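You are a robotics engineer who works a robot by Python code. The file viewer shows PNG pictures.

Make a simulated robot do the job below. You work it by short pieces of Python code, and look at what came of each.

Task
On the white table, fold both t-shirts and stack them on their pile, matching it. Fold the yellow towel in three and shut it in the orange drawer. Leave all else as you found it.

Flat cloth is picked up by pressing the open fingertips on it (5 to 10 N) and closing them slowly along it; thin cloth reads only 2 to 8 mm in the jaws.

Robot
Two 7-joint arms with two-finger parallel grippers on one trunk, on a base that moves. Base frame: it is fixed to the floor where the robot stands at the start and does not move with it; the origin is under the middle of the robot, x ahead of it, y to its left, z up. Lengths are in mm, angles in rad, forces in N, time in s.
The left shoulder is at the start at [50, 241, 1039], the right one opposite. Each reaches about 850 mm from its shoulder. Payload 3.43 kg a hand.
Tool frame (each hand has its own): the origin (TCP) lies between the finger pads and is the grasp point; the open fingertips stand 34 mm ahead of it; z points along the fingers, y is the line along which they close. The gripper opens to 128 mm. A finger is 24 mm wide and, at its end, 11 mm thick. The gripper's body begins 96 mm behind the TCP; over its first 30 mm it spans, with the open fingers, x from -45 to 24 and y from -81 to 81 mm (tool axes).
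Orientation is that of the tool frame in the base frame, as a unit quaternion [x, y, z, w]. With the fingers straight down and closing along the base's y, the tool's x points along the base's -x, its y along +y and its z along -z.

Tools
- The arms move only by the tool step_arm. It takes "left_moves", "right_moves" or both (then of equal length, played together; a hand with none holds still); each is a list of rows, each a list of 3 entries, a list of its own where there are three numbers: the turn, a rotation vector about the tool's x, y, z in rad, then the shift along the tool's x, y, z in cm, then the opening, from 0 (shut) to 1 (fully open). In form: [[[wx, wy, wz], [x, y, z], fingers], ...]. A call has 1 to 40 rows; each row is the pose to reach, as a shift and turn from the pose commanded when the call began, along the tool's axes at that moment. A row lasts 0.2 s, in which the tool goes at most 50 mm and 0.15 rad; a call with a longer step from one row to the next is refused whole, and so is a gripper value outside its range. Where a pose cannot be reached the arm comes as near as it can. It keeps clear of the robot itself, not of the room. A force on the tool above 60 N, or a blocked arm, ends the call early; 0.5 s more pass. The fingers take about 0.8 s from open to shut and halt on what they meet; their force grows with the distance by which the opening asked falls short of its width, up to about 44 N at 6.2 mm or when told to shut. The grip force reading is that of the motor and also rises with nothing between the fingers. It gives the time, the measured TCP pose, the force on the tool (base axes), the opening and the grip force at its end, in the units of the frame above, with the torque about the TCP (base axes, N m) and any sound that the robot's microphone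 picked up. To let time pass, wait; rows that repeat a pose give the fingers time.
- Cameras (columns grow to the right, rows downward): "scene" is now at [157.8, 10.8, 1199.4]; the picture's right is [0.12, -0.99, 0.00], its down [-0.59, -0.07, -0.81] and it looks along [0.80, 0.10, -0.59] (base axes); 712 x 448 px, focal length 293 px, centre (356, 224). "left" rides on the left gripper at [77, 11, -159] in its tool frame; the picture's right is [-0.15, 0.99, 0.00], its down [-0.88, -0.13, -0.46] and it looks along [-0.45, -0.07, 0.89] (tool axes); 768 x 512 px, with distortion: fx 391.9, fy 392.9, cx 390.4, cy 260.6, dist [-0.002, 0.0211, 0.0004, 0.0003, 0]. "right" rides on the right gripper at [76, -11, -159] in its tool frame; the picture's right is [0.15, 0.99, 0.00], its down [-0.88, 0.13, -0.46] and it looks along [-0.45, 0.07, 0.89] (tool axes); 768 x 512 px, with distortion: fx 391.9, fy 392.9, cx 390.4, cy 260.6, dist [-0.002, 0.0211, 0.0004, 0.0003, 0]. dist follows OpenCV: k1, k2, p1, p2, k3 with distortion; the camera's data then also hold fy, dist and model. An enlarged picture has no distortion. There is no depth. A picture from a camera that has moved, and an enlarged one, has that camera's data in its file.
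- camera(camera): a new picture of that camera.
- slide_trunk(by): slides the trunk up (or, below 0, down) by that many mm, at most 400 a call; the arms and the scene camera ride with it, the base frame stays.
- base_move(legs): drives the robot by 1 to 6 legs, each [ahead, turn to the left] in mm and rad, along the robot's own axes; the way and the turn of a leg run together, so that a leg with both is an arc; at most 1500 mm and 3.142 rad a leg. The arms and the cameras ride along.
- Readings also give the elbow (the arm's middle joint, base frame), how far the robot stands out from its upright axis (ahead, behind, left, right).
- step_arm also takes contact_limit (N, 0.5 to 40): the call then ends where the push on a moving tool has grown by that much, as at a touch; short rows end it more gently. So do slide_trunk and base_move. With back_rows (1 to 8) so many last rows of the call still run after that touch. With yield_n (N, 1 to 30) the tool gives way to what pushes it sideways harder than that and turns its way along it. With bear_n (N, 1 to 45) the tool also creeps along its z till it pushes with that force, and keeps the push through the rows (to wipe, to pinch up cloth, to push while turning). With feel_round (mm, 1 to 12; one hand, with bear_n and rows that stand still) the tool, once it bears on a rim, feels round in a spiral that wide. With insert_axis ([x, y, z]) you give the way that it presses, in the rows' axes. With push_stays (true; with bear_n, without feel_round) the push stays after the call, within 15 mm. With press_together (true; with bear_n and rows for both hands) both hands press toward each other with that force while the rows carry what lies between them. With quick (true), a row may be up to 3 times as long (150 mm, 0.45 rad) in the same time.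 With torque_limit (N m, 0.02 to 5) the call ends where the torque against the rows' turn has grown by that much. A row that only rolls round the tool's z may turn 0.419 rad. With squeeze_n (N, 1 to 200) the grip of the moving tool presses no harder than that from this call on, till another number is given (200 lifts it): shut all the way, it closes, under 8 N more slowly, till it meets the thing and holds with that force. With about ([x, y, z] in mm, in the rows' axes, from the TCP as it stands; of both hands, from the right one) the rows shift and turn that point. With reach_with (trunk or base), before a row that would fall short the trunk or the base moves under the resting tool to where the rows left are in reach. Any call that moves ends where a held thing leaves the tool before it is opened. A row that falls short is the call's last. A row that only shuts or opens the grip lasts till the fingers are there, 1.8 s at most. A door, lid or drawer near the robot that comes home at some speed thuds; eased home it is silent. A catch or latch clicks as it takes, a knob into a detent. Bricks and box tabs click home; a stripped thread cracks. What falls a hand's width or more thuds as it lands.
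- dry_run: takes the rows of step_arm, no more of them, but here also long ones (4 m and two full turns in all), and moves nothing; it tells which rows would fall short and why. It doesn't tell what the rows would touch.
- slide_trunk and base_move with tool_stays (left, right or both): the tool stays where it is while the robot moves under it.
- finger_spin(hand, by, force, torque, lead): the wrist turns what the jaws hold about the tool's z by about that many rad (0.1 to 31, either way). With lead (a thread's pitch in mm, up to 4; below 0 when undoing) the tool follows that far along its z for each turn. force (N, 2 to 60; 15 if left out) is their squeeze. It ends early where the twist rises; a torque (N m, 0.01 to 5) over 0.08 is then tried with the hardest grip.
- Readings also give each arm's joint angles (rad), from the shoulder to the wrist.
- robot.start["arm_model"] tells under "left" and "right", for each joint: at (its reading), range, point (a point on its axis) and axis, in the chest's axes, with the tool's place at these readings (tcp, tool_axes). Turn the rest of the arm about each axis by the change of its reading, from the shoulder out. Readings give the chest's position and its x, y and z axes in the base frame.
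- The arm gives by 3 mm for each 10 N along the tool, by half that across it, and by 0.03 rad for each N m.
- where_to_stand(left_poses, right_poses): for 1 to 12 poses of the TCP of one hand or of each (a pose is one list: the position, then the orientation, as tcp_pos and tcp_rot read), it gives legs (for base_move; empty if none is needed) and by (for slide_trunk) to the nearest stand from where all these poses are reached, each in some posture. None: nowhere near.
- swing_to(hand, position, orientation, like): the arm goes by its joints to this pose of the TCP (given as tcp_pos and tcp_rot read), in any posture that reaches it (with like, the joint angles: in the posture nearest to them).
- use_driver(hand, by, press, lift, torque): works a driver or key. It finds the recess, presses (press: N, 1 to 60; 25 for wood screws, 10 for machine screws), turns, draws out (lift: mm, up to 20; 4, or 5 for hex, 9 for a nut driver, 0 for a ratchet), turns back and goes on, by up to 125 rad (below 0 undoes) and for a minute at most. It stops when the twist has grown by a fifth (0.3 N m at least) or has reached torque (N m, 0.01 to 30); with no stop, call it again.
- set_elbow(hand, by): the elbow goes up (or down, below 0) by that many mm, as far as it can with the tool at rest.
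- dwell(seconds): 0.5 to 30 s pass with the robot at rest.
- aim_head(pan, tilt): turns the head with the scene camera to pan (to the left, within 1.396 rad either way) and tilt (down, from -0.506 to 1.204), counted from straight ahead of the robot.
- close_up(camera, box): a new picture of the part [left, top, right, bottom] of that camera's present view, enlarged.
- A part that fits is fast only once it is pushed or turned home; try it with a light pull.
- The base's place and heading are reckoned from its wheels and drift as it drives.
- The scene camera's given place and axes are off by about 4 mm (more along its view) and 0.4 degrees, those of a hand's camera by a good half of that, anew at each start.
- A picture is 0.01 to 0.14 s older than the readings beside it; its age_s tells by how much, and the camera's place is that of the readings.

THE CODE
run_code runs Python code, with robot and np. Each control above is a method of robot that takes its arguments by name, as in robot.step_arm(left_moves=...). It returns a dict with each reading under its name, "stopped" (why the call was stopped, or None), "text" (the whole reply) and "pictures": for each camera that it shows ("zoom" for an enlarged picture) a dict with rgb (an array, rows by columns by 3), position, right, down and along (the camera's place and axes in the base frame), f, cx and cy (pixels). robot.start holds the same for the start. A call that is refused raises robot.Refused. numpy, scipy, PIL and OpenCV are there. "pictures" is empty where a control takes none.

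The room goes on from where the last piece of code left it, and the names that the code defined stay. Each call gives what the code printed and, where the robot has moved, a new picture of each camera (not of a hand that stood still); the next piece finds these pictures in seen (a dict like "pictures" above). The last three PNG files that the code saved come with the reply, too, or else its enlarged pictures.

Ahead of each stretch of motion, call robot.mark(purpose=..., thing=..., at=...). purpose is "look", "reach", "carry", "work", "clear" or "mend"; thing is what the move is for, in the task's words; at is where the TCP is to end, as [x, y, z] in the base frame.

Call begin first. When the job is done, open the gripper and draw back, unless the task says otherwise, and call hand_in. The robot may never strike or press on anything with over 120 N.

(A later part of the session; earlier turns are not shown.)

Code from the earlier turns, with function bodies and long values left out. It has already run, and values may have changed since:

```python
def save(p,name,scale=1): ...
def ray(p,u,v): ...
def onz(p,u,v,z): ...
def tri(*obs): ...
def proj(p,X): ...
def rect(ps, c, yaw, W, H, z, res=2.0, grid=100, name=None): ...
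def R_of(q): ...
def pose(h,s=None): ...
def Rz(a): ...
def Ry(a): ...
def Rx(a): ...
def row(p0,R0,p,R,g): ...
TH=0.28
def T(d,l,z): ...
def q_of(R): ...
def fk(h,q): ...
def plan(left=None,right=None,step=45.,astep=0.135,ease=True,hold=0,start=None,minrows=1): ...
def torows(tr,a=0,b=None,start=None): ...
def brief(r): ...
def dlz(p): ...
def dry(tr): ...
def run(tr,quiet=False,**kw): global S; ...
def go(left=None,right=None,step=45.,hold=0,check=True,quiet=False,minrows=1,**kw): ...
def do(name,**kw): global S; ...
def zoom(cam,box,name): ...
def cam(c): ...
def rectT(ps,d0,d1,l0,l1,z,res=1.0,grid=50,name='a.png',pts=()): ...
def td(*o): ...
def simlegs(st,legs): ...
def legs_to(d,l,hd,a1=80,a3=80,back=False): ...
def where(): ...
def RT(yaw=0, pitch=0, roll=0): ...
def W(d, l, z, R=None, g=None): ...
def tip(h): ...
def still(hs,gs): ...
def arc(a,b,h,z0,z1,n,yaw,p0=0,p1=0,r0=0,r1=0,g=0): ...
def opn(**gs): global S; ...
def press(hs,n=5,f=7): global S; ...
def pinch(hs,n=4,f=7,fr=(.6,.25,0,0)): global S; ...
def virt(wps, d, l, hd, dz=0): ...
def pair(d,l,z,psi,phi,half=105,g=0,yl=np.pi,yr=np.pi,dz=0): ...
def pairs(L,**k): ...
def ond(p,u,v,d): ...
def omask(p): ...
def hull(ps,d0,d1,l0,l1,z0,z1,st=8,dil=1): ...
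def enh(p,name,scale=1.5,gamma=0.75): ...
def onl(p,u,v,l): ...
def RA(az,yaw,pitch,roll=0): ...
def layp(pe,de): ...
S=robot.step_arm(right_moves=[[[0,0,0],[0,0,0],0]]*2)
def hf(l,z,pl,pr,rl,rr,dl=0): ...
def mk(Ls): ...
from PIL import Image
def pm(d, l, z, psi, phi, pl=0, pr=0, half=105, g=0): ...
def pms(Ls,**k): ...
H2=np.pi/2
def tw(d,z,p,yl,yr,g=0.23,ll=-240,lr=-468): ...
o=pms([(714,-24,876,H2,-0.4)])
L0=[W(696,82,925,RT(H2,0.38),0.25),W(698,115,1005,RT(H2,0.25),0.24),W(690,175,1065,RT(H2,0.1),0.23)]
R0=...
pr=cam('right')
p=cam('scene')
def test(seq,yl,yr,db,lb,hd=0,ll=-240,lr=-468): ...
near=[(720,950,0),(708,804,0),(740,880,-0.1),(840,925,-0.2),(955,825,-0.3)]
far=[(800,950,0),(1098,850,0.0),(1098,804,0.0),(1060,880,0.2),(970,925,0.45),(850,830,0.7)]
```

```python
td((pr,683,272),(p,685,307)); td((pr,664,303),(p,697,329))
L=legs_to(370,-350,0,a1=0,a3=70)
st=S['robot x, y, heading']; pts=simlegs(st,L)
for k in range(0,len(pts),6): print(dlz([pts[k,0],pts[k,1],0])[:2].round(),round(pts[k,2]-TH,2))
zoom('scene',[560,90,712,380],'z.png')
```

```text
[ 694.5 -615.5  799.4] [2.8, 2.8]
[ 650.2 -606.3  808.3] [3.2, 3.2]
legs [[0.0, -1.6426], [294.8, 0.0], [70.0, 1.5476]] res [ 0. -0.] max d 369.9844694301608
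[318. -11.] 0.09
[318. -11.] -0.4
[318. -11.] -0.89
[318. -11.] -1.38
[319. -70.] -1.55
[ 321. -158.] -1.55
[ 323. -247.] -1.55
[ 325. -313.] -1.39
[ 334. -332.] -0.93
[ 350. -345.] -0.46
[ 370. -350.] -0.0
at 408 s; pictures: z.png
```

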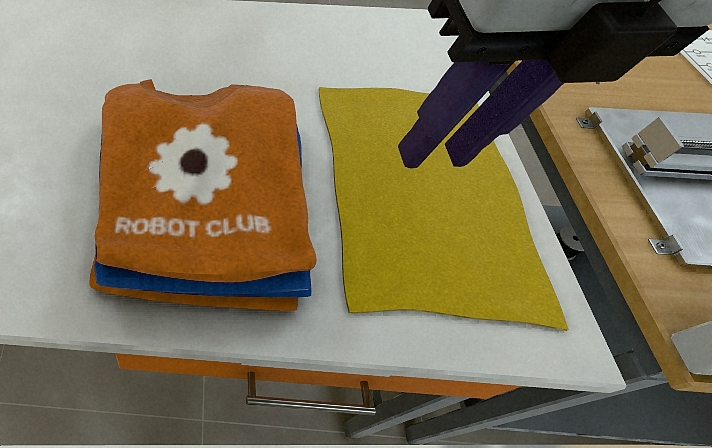

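```python
robot.mark(purpose='reach',thing='yellow towel',at=T(705,-240,838).tolist())
do('base_move',legs=L); where(); print(tip('left'),tip('right'))
p=cam('scene'); enh(p,'s.png',2)
rectT([p],550,1250,-700,200,802,res=0.8,name='a.png')
```

```text
t=417.9 stop=None
 left: pos [ 773.7   41.5 1098.8] dlz [ 755.  -173.9 1098.8] F [-1.5, 0.6, -1.3] w 29.0 gf 0.1 q [1.94, 0.77, -1.6, 2.1, -1.33, 1.6, -0.33]
 right: pos [ 897.5 -320.2 1098.8] dlz [ 774.1 -555.8 1098.8] F [-0.7, 1.5, 0.6] w 29.2 gf 0.0 q [1.63, 0.98, -1.24, 2.13, -1.44, 1.83, 1.13] | [] {}
 base [463.7, -223.2, 0.323] chest [459.0, -225.6, 1222.6] out [470.0, 280.0, 500.0, 550.0] head [0.0, 0.979]
robot d,l,hd [ 384.  -342.7] 0.043
[ 758.6 -174.  1065. ] [ 777.6 -555.8 1065. ]
at 418 s; pictures: scene, right, left, s.png, a.png
```

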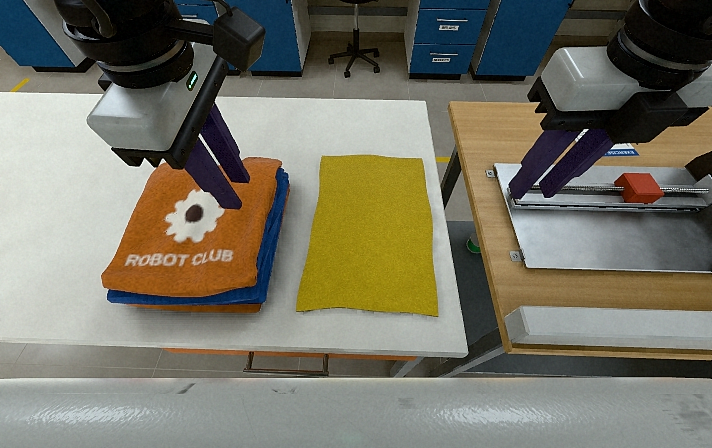

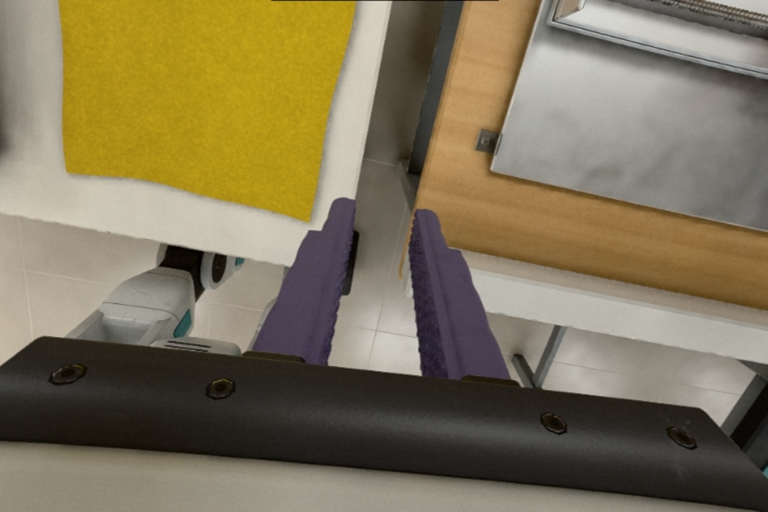

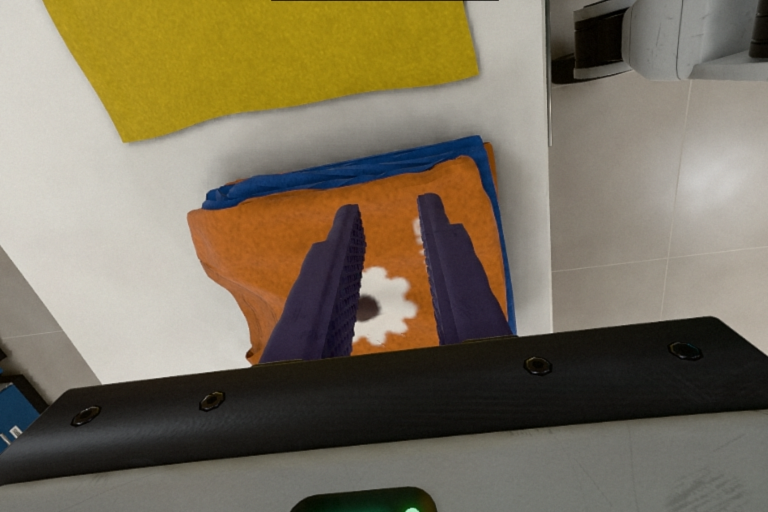

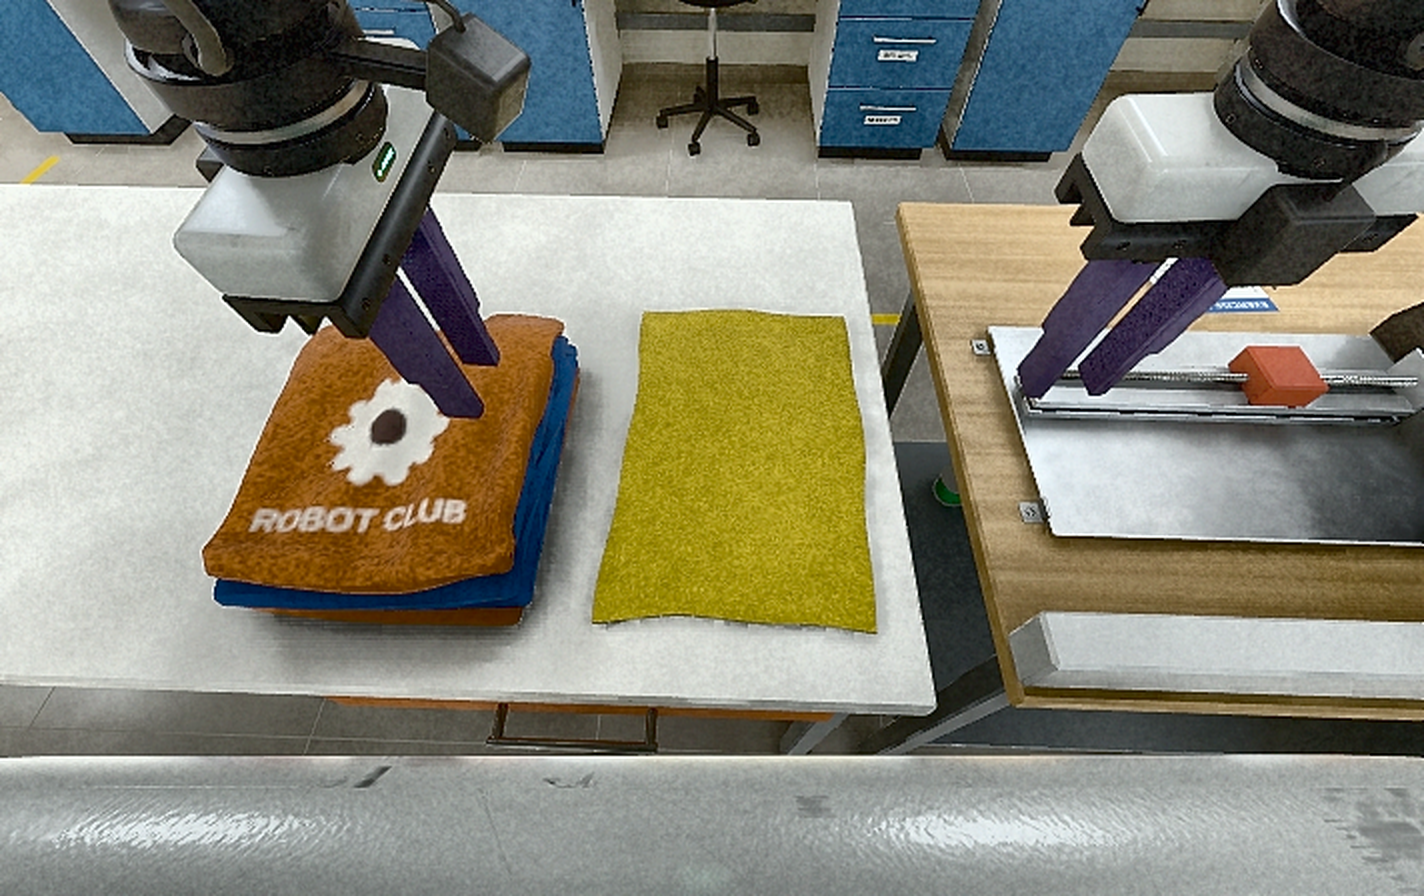

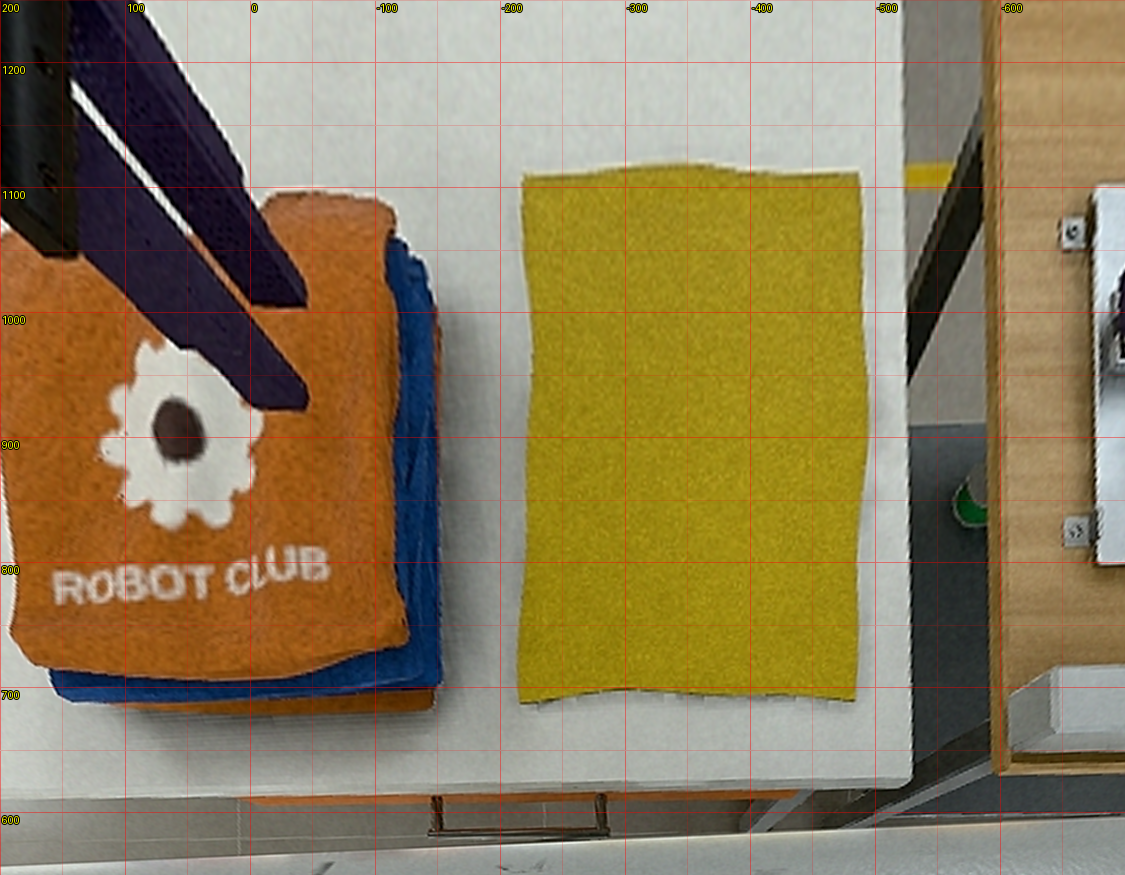

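```python
pl=cam('left'); pr=cam('right')
print('near-left');td((pl,479,76),(pr,67,172),(p,296.5,311))
print('near-right');td((pr,310,222),(p,438,316))
print('far-left');td((pl,124,142),(p,321,156.5))
print('far-right',dlz(onz(p,422.5,158.5,802)))
print('handle left end'); td((pl,550,146),(p,243.5,371))
for z in (350,450,550,650,750): print(z,'knee',dlz(onz(pl,573,35,z)).round(),'hip',dlz(onz(pl,623,35,z)).round(),'knee r-cam',dlz(onz(pr,185,243,z)).round())
zoom('left',[520,0,768,165],'z.png')
rectT([pr],650,850,-520,-190,802,res=0.35,name='b.png')
rectT([pl],650,1150,-330,-100,802,res=0.6,name='c.png')
```

```text
near-left
[ 686.6 -218.   814.3] [1.3, 4.1, 3.0]
near-right
[ 688.9 -482.9  805.8] [0.1, 0.1]
far-left
[1095.2 -222.9  815.4] [4.1, 4.1]
far-right [1109.5 -489.5  802. ]
handle left end
[ 592.9 -109.5  704.6] [0.4, 0.4]
350 knee [ 466. -224.  350.] hip [ 377. -205.  350.] knee r-cam [ 429. -141.  350.]
450 knee [ 495. -227.  450.] hip [ 416. -210.  450.] knee r-cam [ 473. -185.  450.]
550 knee [ 523. -230.  550.] hip [ 454. -215.  550.] knee r-cam [ 517. -228.  550.]
650 knee [ 551. -233.  650.] hip [ 492. -220.  650.] knee r-cam [ 561. -271.  650.]
750 knee [ 580. -235.  750.] hip [ 530. -225.  750.] knee r-cam [ 605. -315.  750.]
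at 418 s; pictures: z.png, b.png, c.png
```

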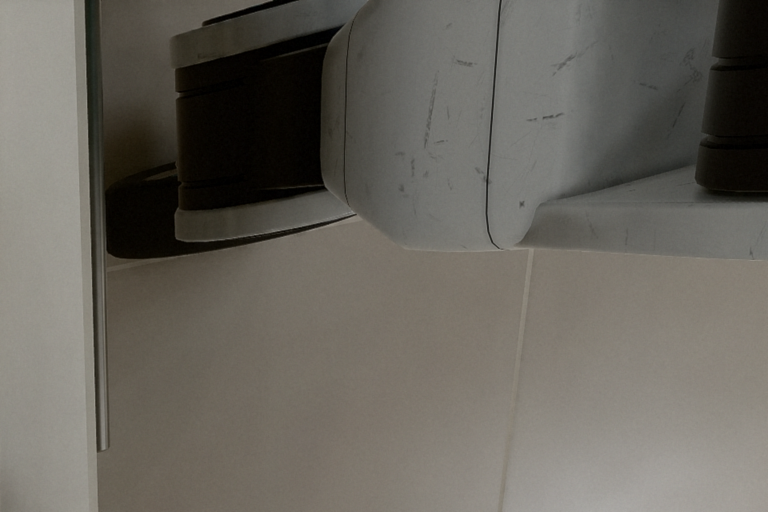

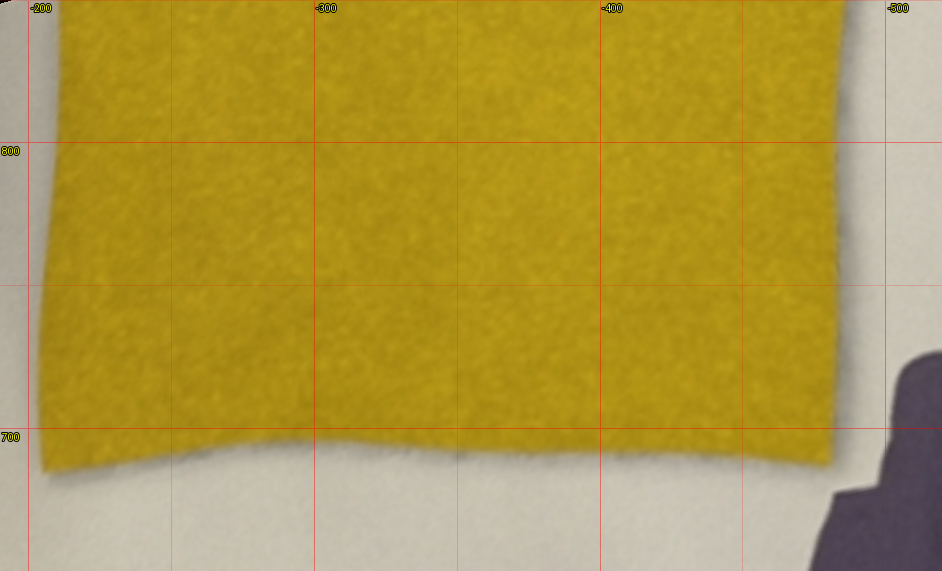

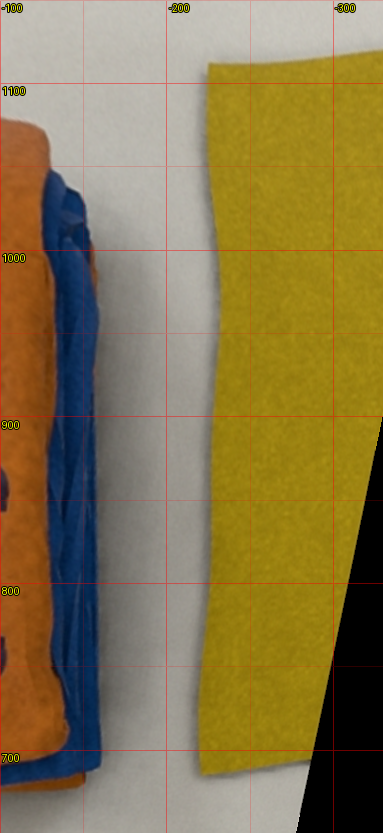

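```python
print(test([(800,950,0),(1086,850,0.0),(1086,803,0.0),(1060,880,0.2),(970,925,0.45),(850,830,0.7)],H2,-H2,454,-341,0.01,ll=-243,lr=-468)[:400])
print(test(near,H2,-H2,454,-341,0.01,ll=-233,lr=-464)[:400])
print(test([(720,950,0),(708,804,0),(740,870,-0.15),(840,905,-0.3),(950,825,-0.45)],H2,-H2,454,-341,0.01,ll=-233,lr=-464)[:400])
```

```text
left hand would fall short: row 26, 27 (row 26: the arm is stretched; short by 17.0 mm and 0.0 rad; another posture of the arm reaches the last pose; with reach_with the robot looks for a place from which the rows are in reach)
right hand would fall short: row 27 (row 27: the arm is stretched; short by 6.0 mm and 0.0 rad; another posture of the arm reaches the last pose; with reach_with the robot 
every row is in reach
every row is in reach
at 418 s; pictures: scene
```

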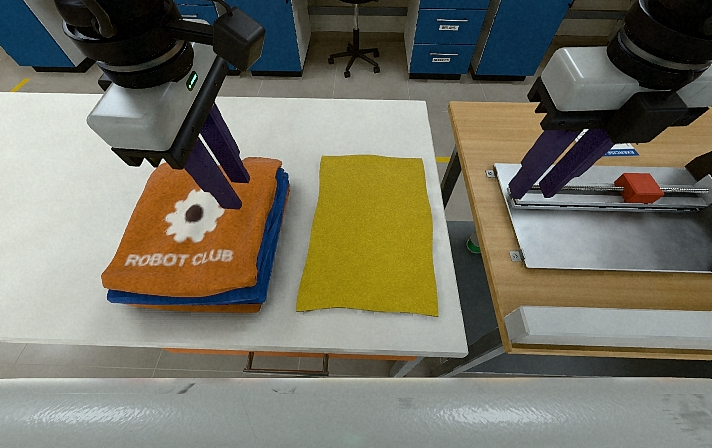

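```python
for db,lb,hd in ((454,-341,0.01),(458,-341,-0.01)):
  for pp in (0.0,0.03,0.06,0.1):
    t=test([(800,950,0),(1076,850,pp+0.05),(1086,803,pp),(1060,880,0.25),(970,925,0.45),(850,830,0.7)],H2,-H2,db,lb,hd,ll=-243,lr=-468)
    print(db,lb,hd,pp,[x[:95] for x in t.split('\n')])
print(test([(720,950,0),(708,804,0),(740,870,-0.15),(840,905,-0.35),(950,825,-0.6)],H2,-H2,454,-341,0.01,ll=-233,lr=-464)[:400])
```

```text
454 -341 0.01 0.0 ['left hand would fall short: row 25 (row 25: the arm is stretched; short by 11.0 mm and 0.017 ra']
454 -341 0.01 0.03 ['every row is in reach']
454 -341 0.01 0.06 ['every row is in reach']
454 -341 0.01 0.1 ['every row is in reach']
458 -341 -0.01 0.0 ['every row is in reach']
458 -341 -0.01 0.03 ['every row is in reach']
458 -341 -0.01 0.06 ['every row is in reach']
458 -341 -0.01 0.1 ['every row is in reach']
left hand would fall short: row 29, 30 (row 29: the arm is stretched; short by 11.0 mm and 0.017 rad; no clear posture reaches the last pose from here; it does with the base 100.0 mm ahead and 0.0 to the left; it does with the tool turned by [0.157, -0.506, 0.0] rad about the base axes; with reach_with the robot looks for a place from which the rows are in reach)
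right hand would fall short: row 2
at 418 s; pictures: scene
```

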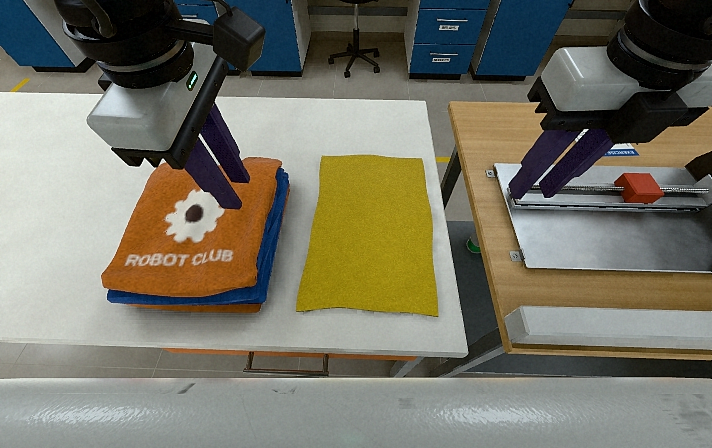

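```python
do('base_move',legs=[[71,-0.04]]); where()
a=[W(770,-215,960,RT(H2,0.03),0.25),W(706,-232,850,RT(H2,0),0.25)]
b=[W(775,-505,960,RT(-2.1,0.03),0.25),W(706,-464,850,RT(-H2,0),0.25)]
go(a,b)
pl=cam('left'); pr=cam('right')
rectT([pl],650,850,-330,-170,802,res=0.3,name='b.png');rectT([pr],650,850,-520,-360,802,res=0.3,name='c.png')
```

```text
t=420.8 stop=stopped in leg 1: the robot was blocked (the scanner: something stands in the base's way); the commanded pose is now the measured one
 left: pos [ 806.9   45.7 1098.7] dlz [ 788.1 -179.1 1098.7] F [-0.7, -0.2, -2.3] w 29.0 gf 0.1 q [1.94, 0.77, -1.6, 2.1, -1.33, 1.6, -0.33]
 right: pos [ 924.3 -318.2 1098.6] dlz [ 800.4 -561.2 1098.6] F [-1.4, 0.7, 0.6] w 29.2 gf 0.1 q [1.63, 0.98, -1.24, 2.13, -1.44, 1.83, 1.13] | [] {'stops so far': 1, 'stopped in leg 1': "the robot was blocked (the scanner: something stands in the base's way); the commanded pose is now the measured one"}
 base [486.7, -217.4, 0.306] chest [487.6, -215.9, 1222.6] out [470.0, 280.0, 500.0, 550.0] head [0.0, 0.979]
robot d,l,hd [ 407.7 -343.4] 0.026
t=423.9 stop=None
 left: pos [741.8 -28.  883.6] dlz [ 705.2 -231.9  883.6] F [-2.2, -0.6, 0.1] w 31.9 gf 0.1 q [1.52, 0.56, -1.92, 2.24, -1.84, 1.31, 0.12]
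 right: pos [ 806.7 -250.6  883.7] dlz [ 706.  -463.8  883.7] F [0.0, 0.8, 1.3] w 32.1 gf 0.1 q [1.21, 0.71, -1.62, 2.29, -1.96, 1.55, 0.05] | [] {"left joints allow a turn about the tool's z of": [3.142, -2.967], "right joints allow a turn about the tool's z of": [3.142, -3.142], 'stops so far': 1}
at 424 s; pictures: scene, right, left, b.png, c.png
```

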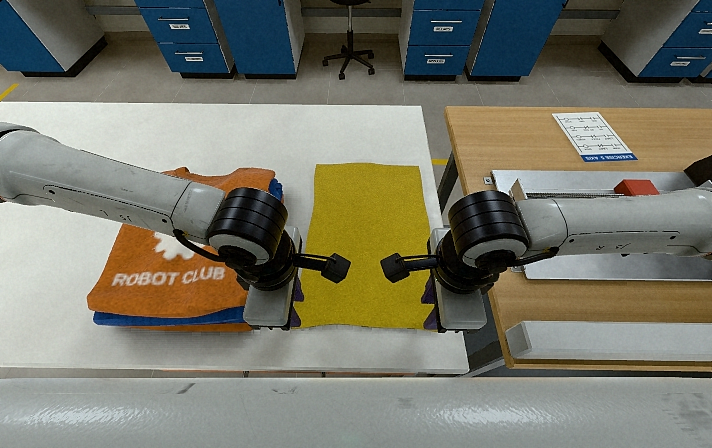

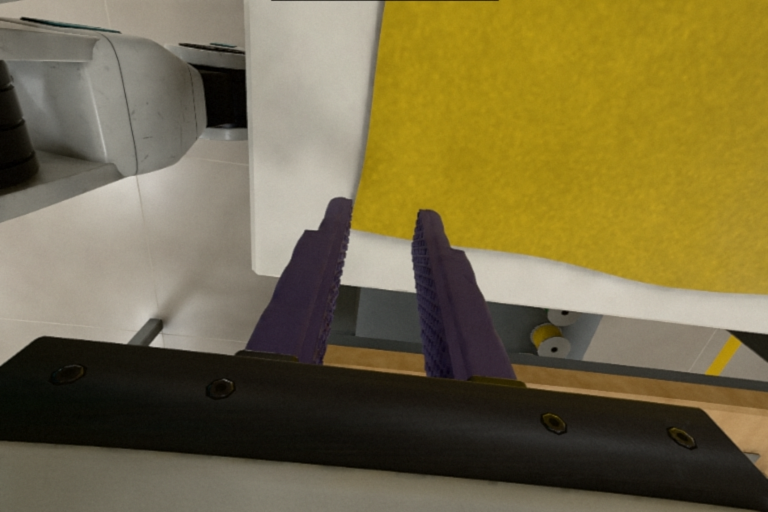

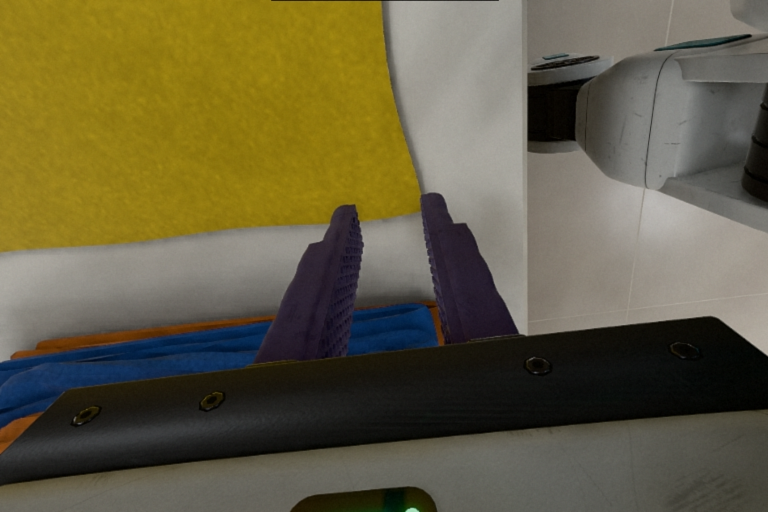

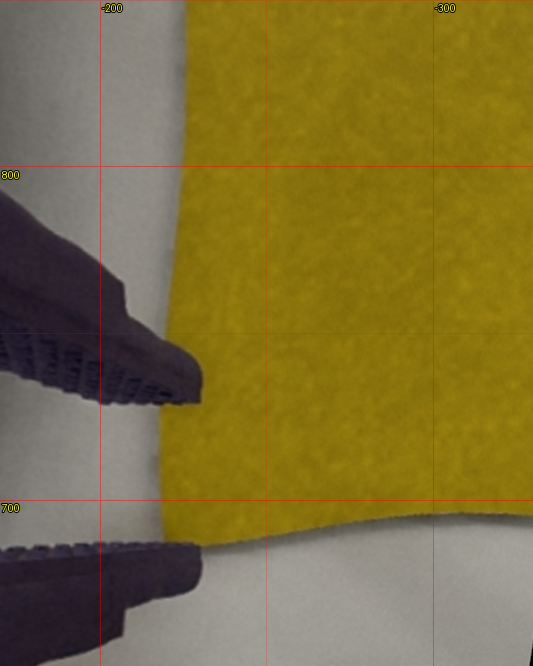

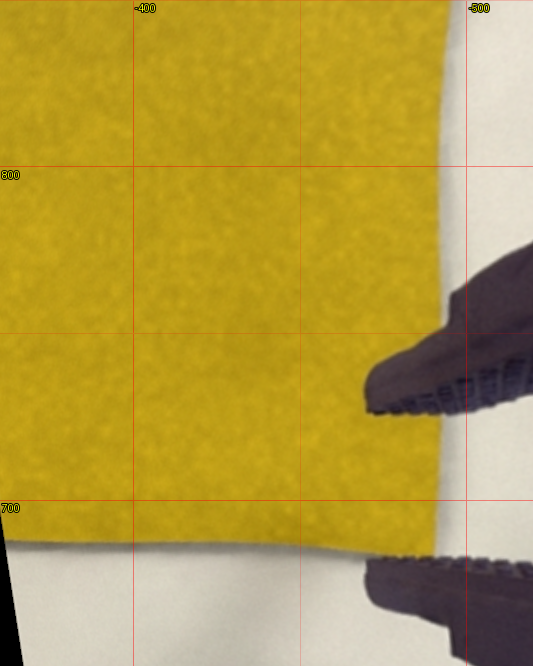

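```python
def tq(L_,g=0,ll=-235,lr=-474):
    q=[tw(d,z,p,H2,-H2,g=g,ll=ll,lr=lr) for d,z,p in L_]; return dict(left=[a for a,b in q],right=[b for a,b in q])
f1=[(709,806,0),(680,814,-0.05),(628,817,-0.15),(648,866,-0.15),(700,897,-0.2),(760,896,-0.4),(810,862,-0.6),(832,826,-0.75)]
print(dry(plan(**tq(f1),step=30)))
print(dry(plan(**tq(f1+[(870,880,-0.5),(985,860,0),(992,803,0),(960,870,0.2),(880,900,0.45),(770,830,0.75)]),step=45)))
```

```text
every row is in reach
every row is in reach
at 424 s; pictures: scene
```

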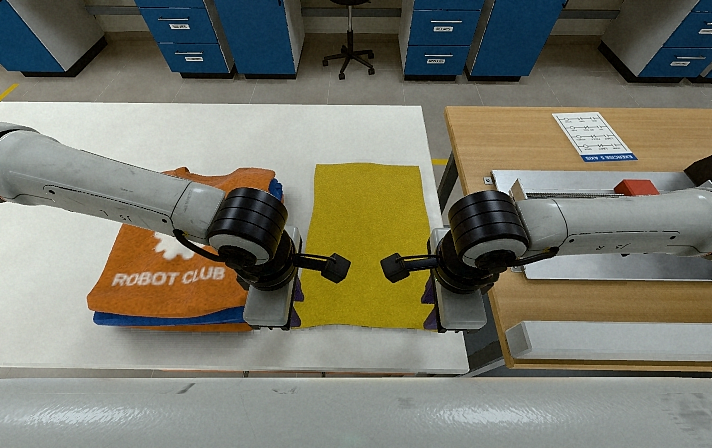

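```python
robot.mark(purpose='reach',thing='yellow towel near corners',at=T(708,-235,838).tolist())
go(left=[W(709,-235,811,RT(H2,0),0.25)],right=[W(707,-474,811,RT(-H2,0),0.25)],minrows=2,quiet=True)
pinch(['left','right'],n=4)
```

```text
t=432.9 stop=None
 left: pos [747.2 -30.4 838.3] dlz [ 709.7 -235.7  838.3] F [-1.8, -2.0, 6.8] w 8.6 gf 15.3 q [1.42, 0.53, -1.97, 2.14, -1.94, 1.25, 0.1]
 right: pos [ 810.  -260.6  837.5] dlz [ 706.4 -474.3  837.5] F [-0.7, 0.1, 7.1] w 0.0 gf 12.5 q [1.12, 0.75, -1.68, 2.24, -2.09, 1.45, -0.01] | [] {'left_mean force': [-1.48, -1.18, 6.14], 'right_mean force': [-0.81, 0.36, 5.59], "left joints allow a turn about the tool's z of": [3.316, -3.491], "right joints allow a turn about the tool's z of": [3.491, -3.316], 'stops so far': 1}
[array([ 709.5, -235.8,  804.3]), array([ 706.5, -474.1,  803.5])]
at 433 s; pictures: scene, right, left
```

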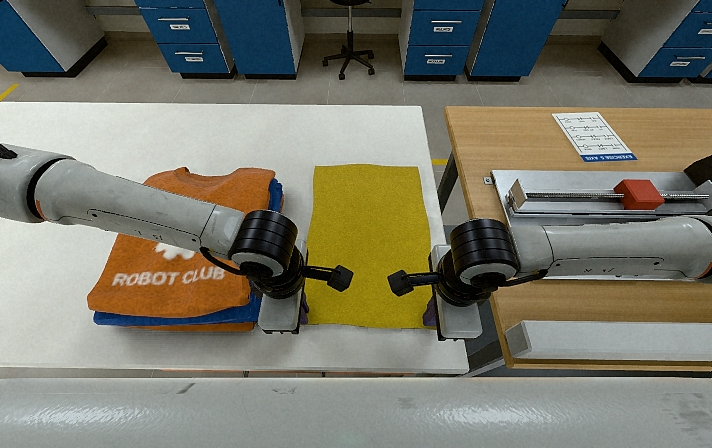

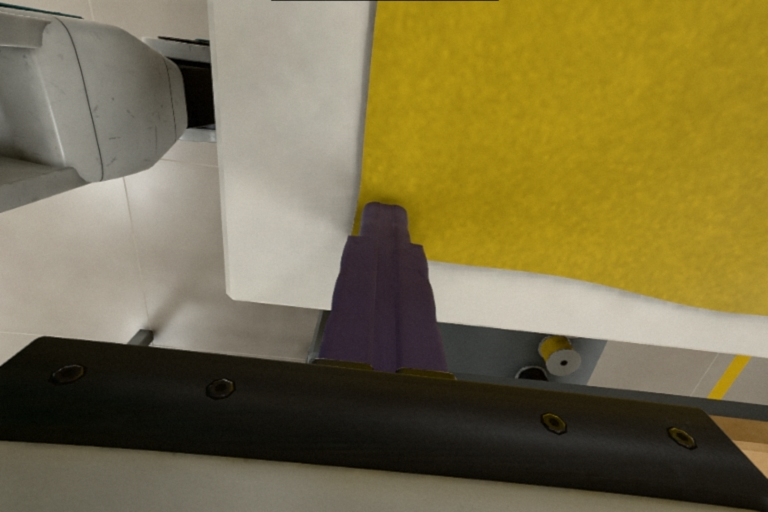

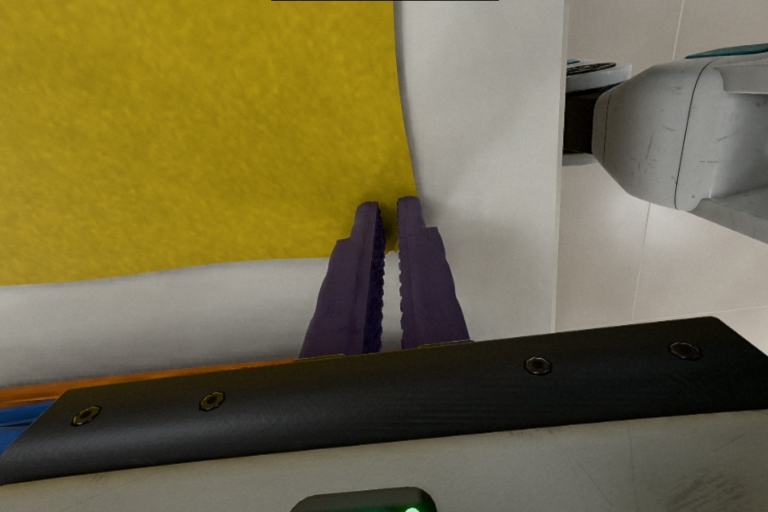

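```python
a_=zoom('left',[310,160,470,290],'z.png'); b_=zoom('right',[300,160,460,290],'z2.png')
pl=cam('left'); pr=cam('right')
rectT([pl],650,850,-330,-170,803,res=0.3,name='b.png');rectT([pr],650,850,-520,-360,803,res=0.3,name='c.png')
ims=[Image.open(n) for n in ('b.png','c.png')]; o=Image.new('RGB',(1070,667)); o.paste(ims[0],(0,0)); o.paste(ims[1],(536,0)); o.save('a.png')
for n in ('z.png','z2.png'):
    im=Image.open(n); im=im.point(lambda v:min(255,int(255*(v/255)**0.7))); im.save('g'+n)
```

```text
at 433 s; pictures: a.png, gz.png, gz2.png
```

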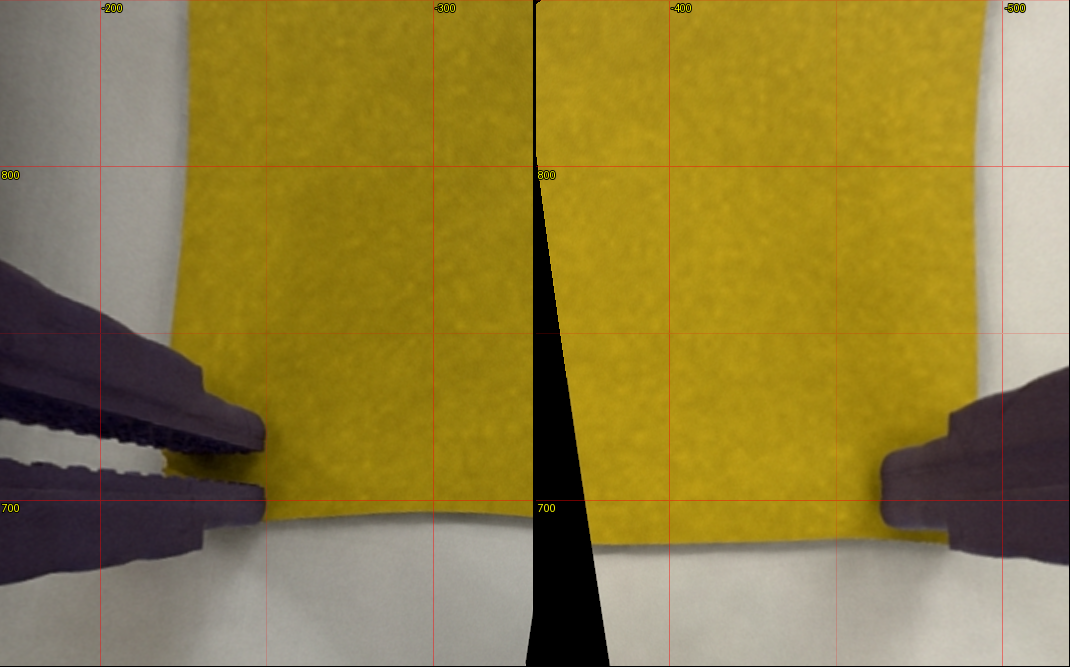

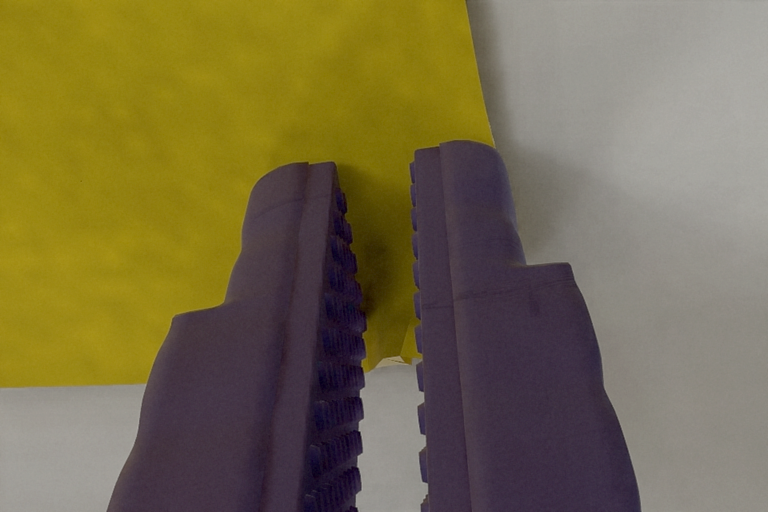

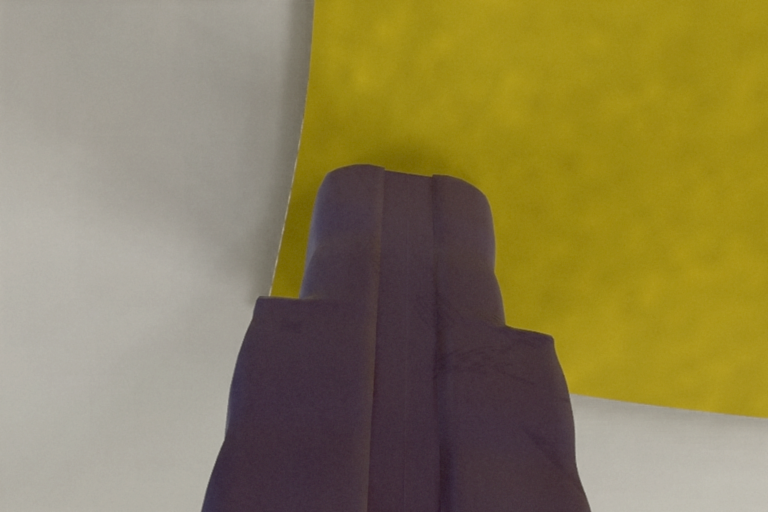

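```python
robot.mark(purpose='mend',thing='yellow towel near right corner',at=T(717,-474,838).tolist())
go(right=[W(710,-474,815,RT(-H2,0),0.1),W(717,-474,815,RT(-H2,0),0.31),W(717,-474,809,RT(-H2,0),0.31)],minrows=4,quiet=True)
print(S['right_width'])
pinch(['right'],n=4,f=8,fr=(.25,.15,0,0))
```

```text
39.9
t=437.2 stop=None
 left: pos [747.2 -30.4 838.3] dlz [ 709.7 -235.7  838.3] F [-1.8, -1.9, 6.9] w 8.6 gf 15.2 q [1.42, 0.53, -1.97, 2.14, -1.94, 1.25, 0.1]
 right: pos [ 820.2 -256.8  837.5] dlz [ 717.3 -473.5  837.5] F [-0.8, 0.4, 7.4] w 4.6 gf 27.3 q [1.13, 0.73, -1.67, 2.2, -2.07, 1.46, -0.03] | [] {'left_mean force': [-1.84, -1.9, 6.88], 'right_mean force': [-0.72, 0.59, 6.16], "right joints allow a turn about the tool's z of": [3.491, -3.142], 'stops so far': 1}
[array([ 717.4, -473.5,  803.5])]
at 437 s; pictures: scene, right
```

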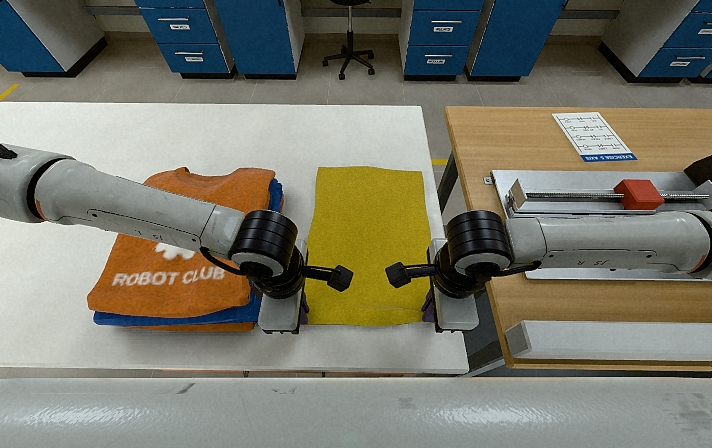

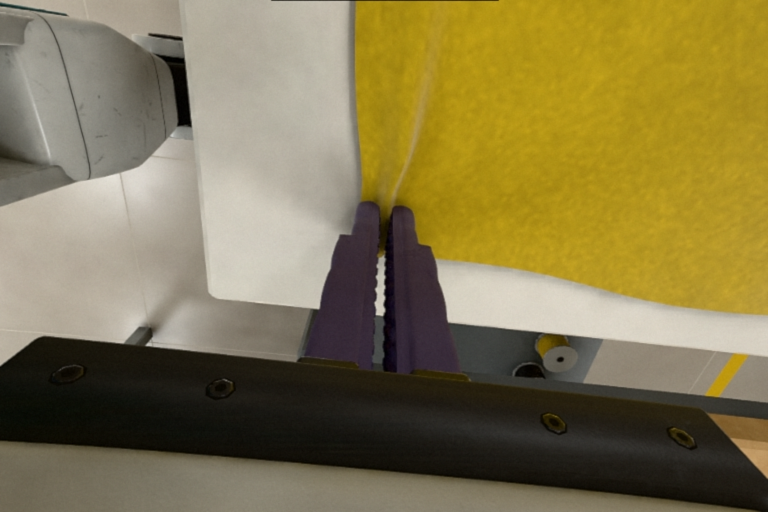

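```python
p=cam('scene'); rectT([p],600,1200,-600,-100,803,res=0.8,name='b.png')
robot.mark(purpose='work',thing='yellow towel',at=T(855,-235,850).tolist())
def tq2(L_,g=0,ll=-235,lr=-474):
    return dict(left=[W(d,ll,z,RT(H2,p),g) for d,dr,z,p in L_],right=[W(d+dr,lr,z,RT(-H2,p),g) for d,dr,z,p in L_])
go(**tq2([(695,10,813,-0.03),(626,14,818,-0.15)]),step=22)
p=cam('scene'); rectT([p],550,1150,-600,-100,803,res=0.8,name='a.png')
```

```text
t=438.6 stop=None
 left: pos [670.1 -51.2 848.6] dlz [ 629.9 -234.4  848.6] F [-1.4, -0.2, 0.7] w 8.6 gf 15.2 q [1.38, 0.54, -1.96, 2.29, -1.88, 1.29, 0.21]
 right: pos [ 751.3 -277.9  850.1] dlz [ 645.2 -474.7  850.1] F [-0.4, 1.4, 0.8] w 4.4 gf 27.0 q [1.09, 0.76, -1.66, 2.33, -1.96, 1.5, 0.05] | [] {"left joints allow a turn about the tool's z of": [3.316, -3.142], "right joints allow a turn about the tool's z of": [3.142, -3.142], 'stops so far': 1}
at 439 s; pictures: scene, right, left, b.png, a.png
```

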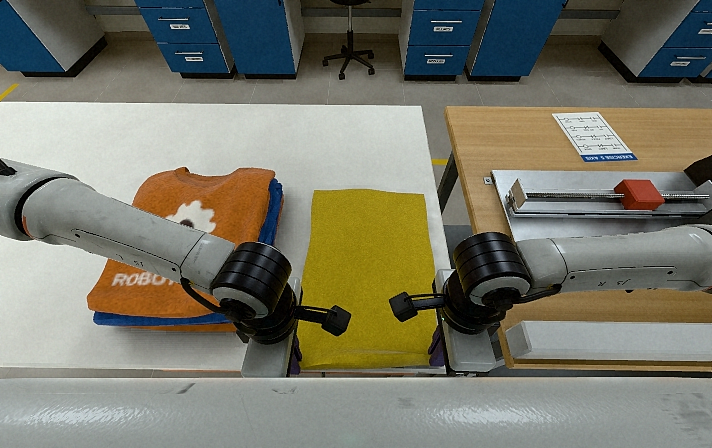

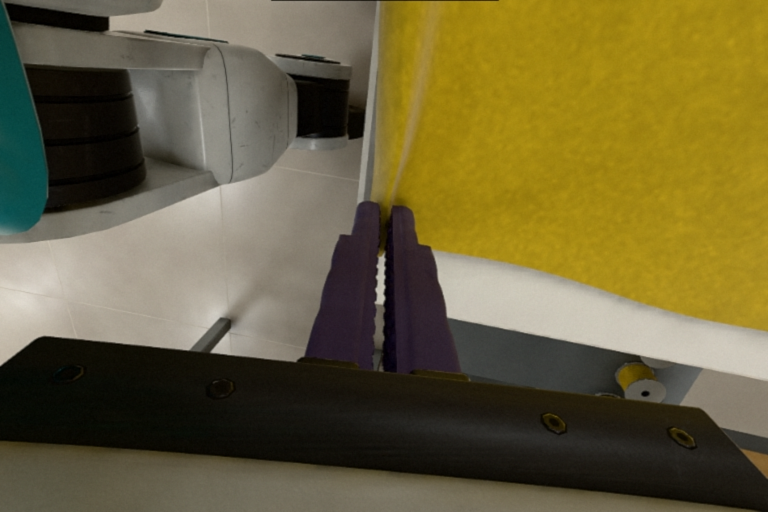

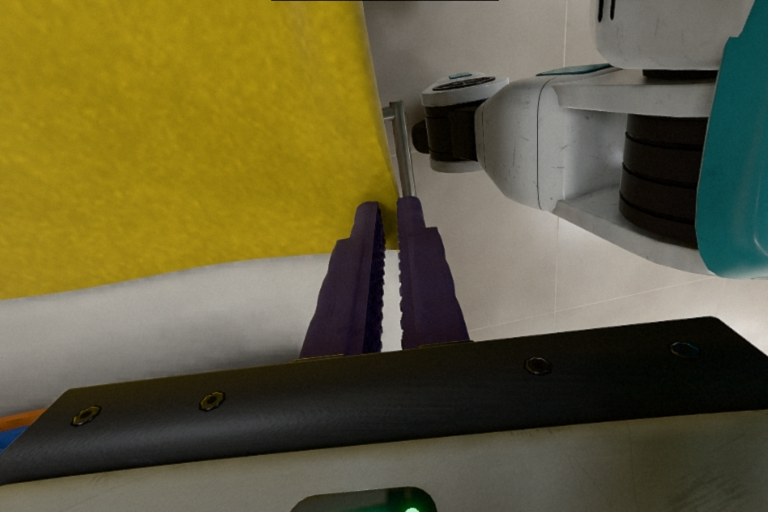

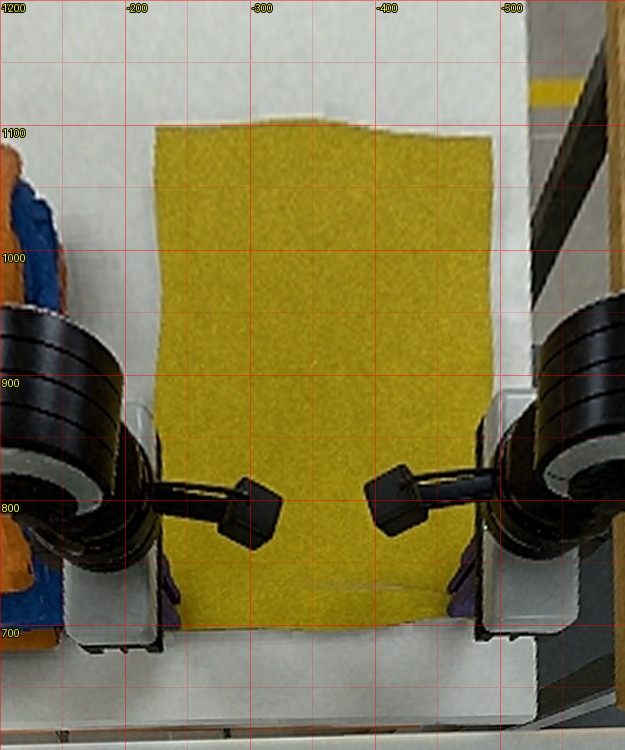

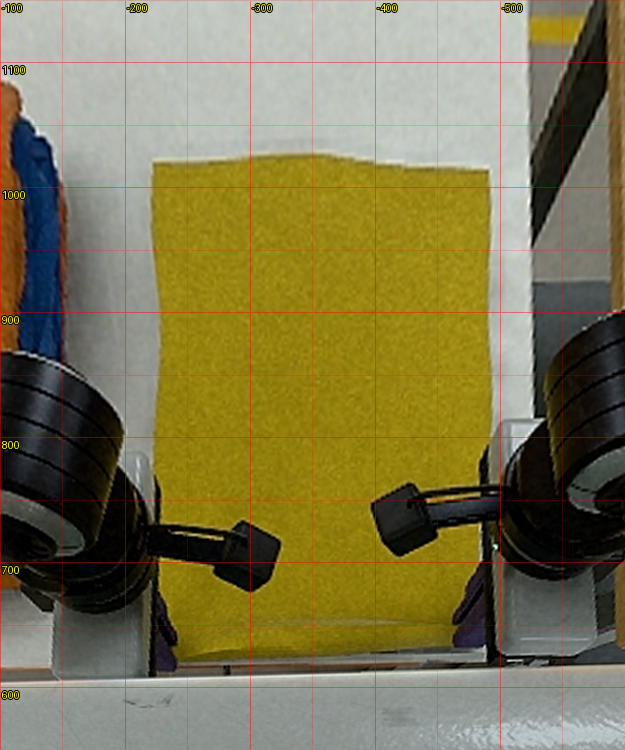

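```python
Lw=[(642,858,-0.15),(690,889,-0.2),(745,890,-0.38),(792,860,-0.58),(818,828,-0.75)]
Rw=[(653,849,-0.15),(690,874,-0.2),(735,876,-0.38),(772,853,-0.58),(793,828,-0.75)]
go(left=[W(d,-236,z,RT(H2,p),0) for d,z,p in Lw],right=[W(d,-475,z,RT(-H2,p),0) for d,z,p in Rw],step=26)
print(tip('left'),tip('right'))
p=cam('scene'); rectT([p],600,1100,-600,-100,806,res=0.7,name='a.png')
```

```text
t=441.8 stop=None
 left: pos [874.3   6.1 852.2] dlz [ 841.9 -235.8  852.2] F [-3.0, -0.7, -0.8] w 2.5 gf 44.1 q [1.28, -0.01, -1.78, 0.51, -1.18, 1.87, -1.06]
 right: pos [ 915.9 -230.1  851.4] dlz [ 816.6 -474.3  851.4] F [-3.6, -0.5, 1.5] w 4.4 gf 26.2 q [1.18, 0.3, -1.53, 0.95, -1.35, 1.88, -0.85] | [] {"left joints allow a turn about the tool's z of": [1.92, -4.189], "right joints allow a turn about the tool's z of": [3.84, -2.094], 'stops so far': 1}
[ 818.8 -235.7  827.3] [ 793.4 -474.4  826.6]
at 442 s; pictures: scene, right, left, a.png
```

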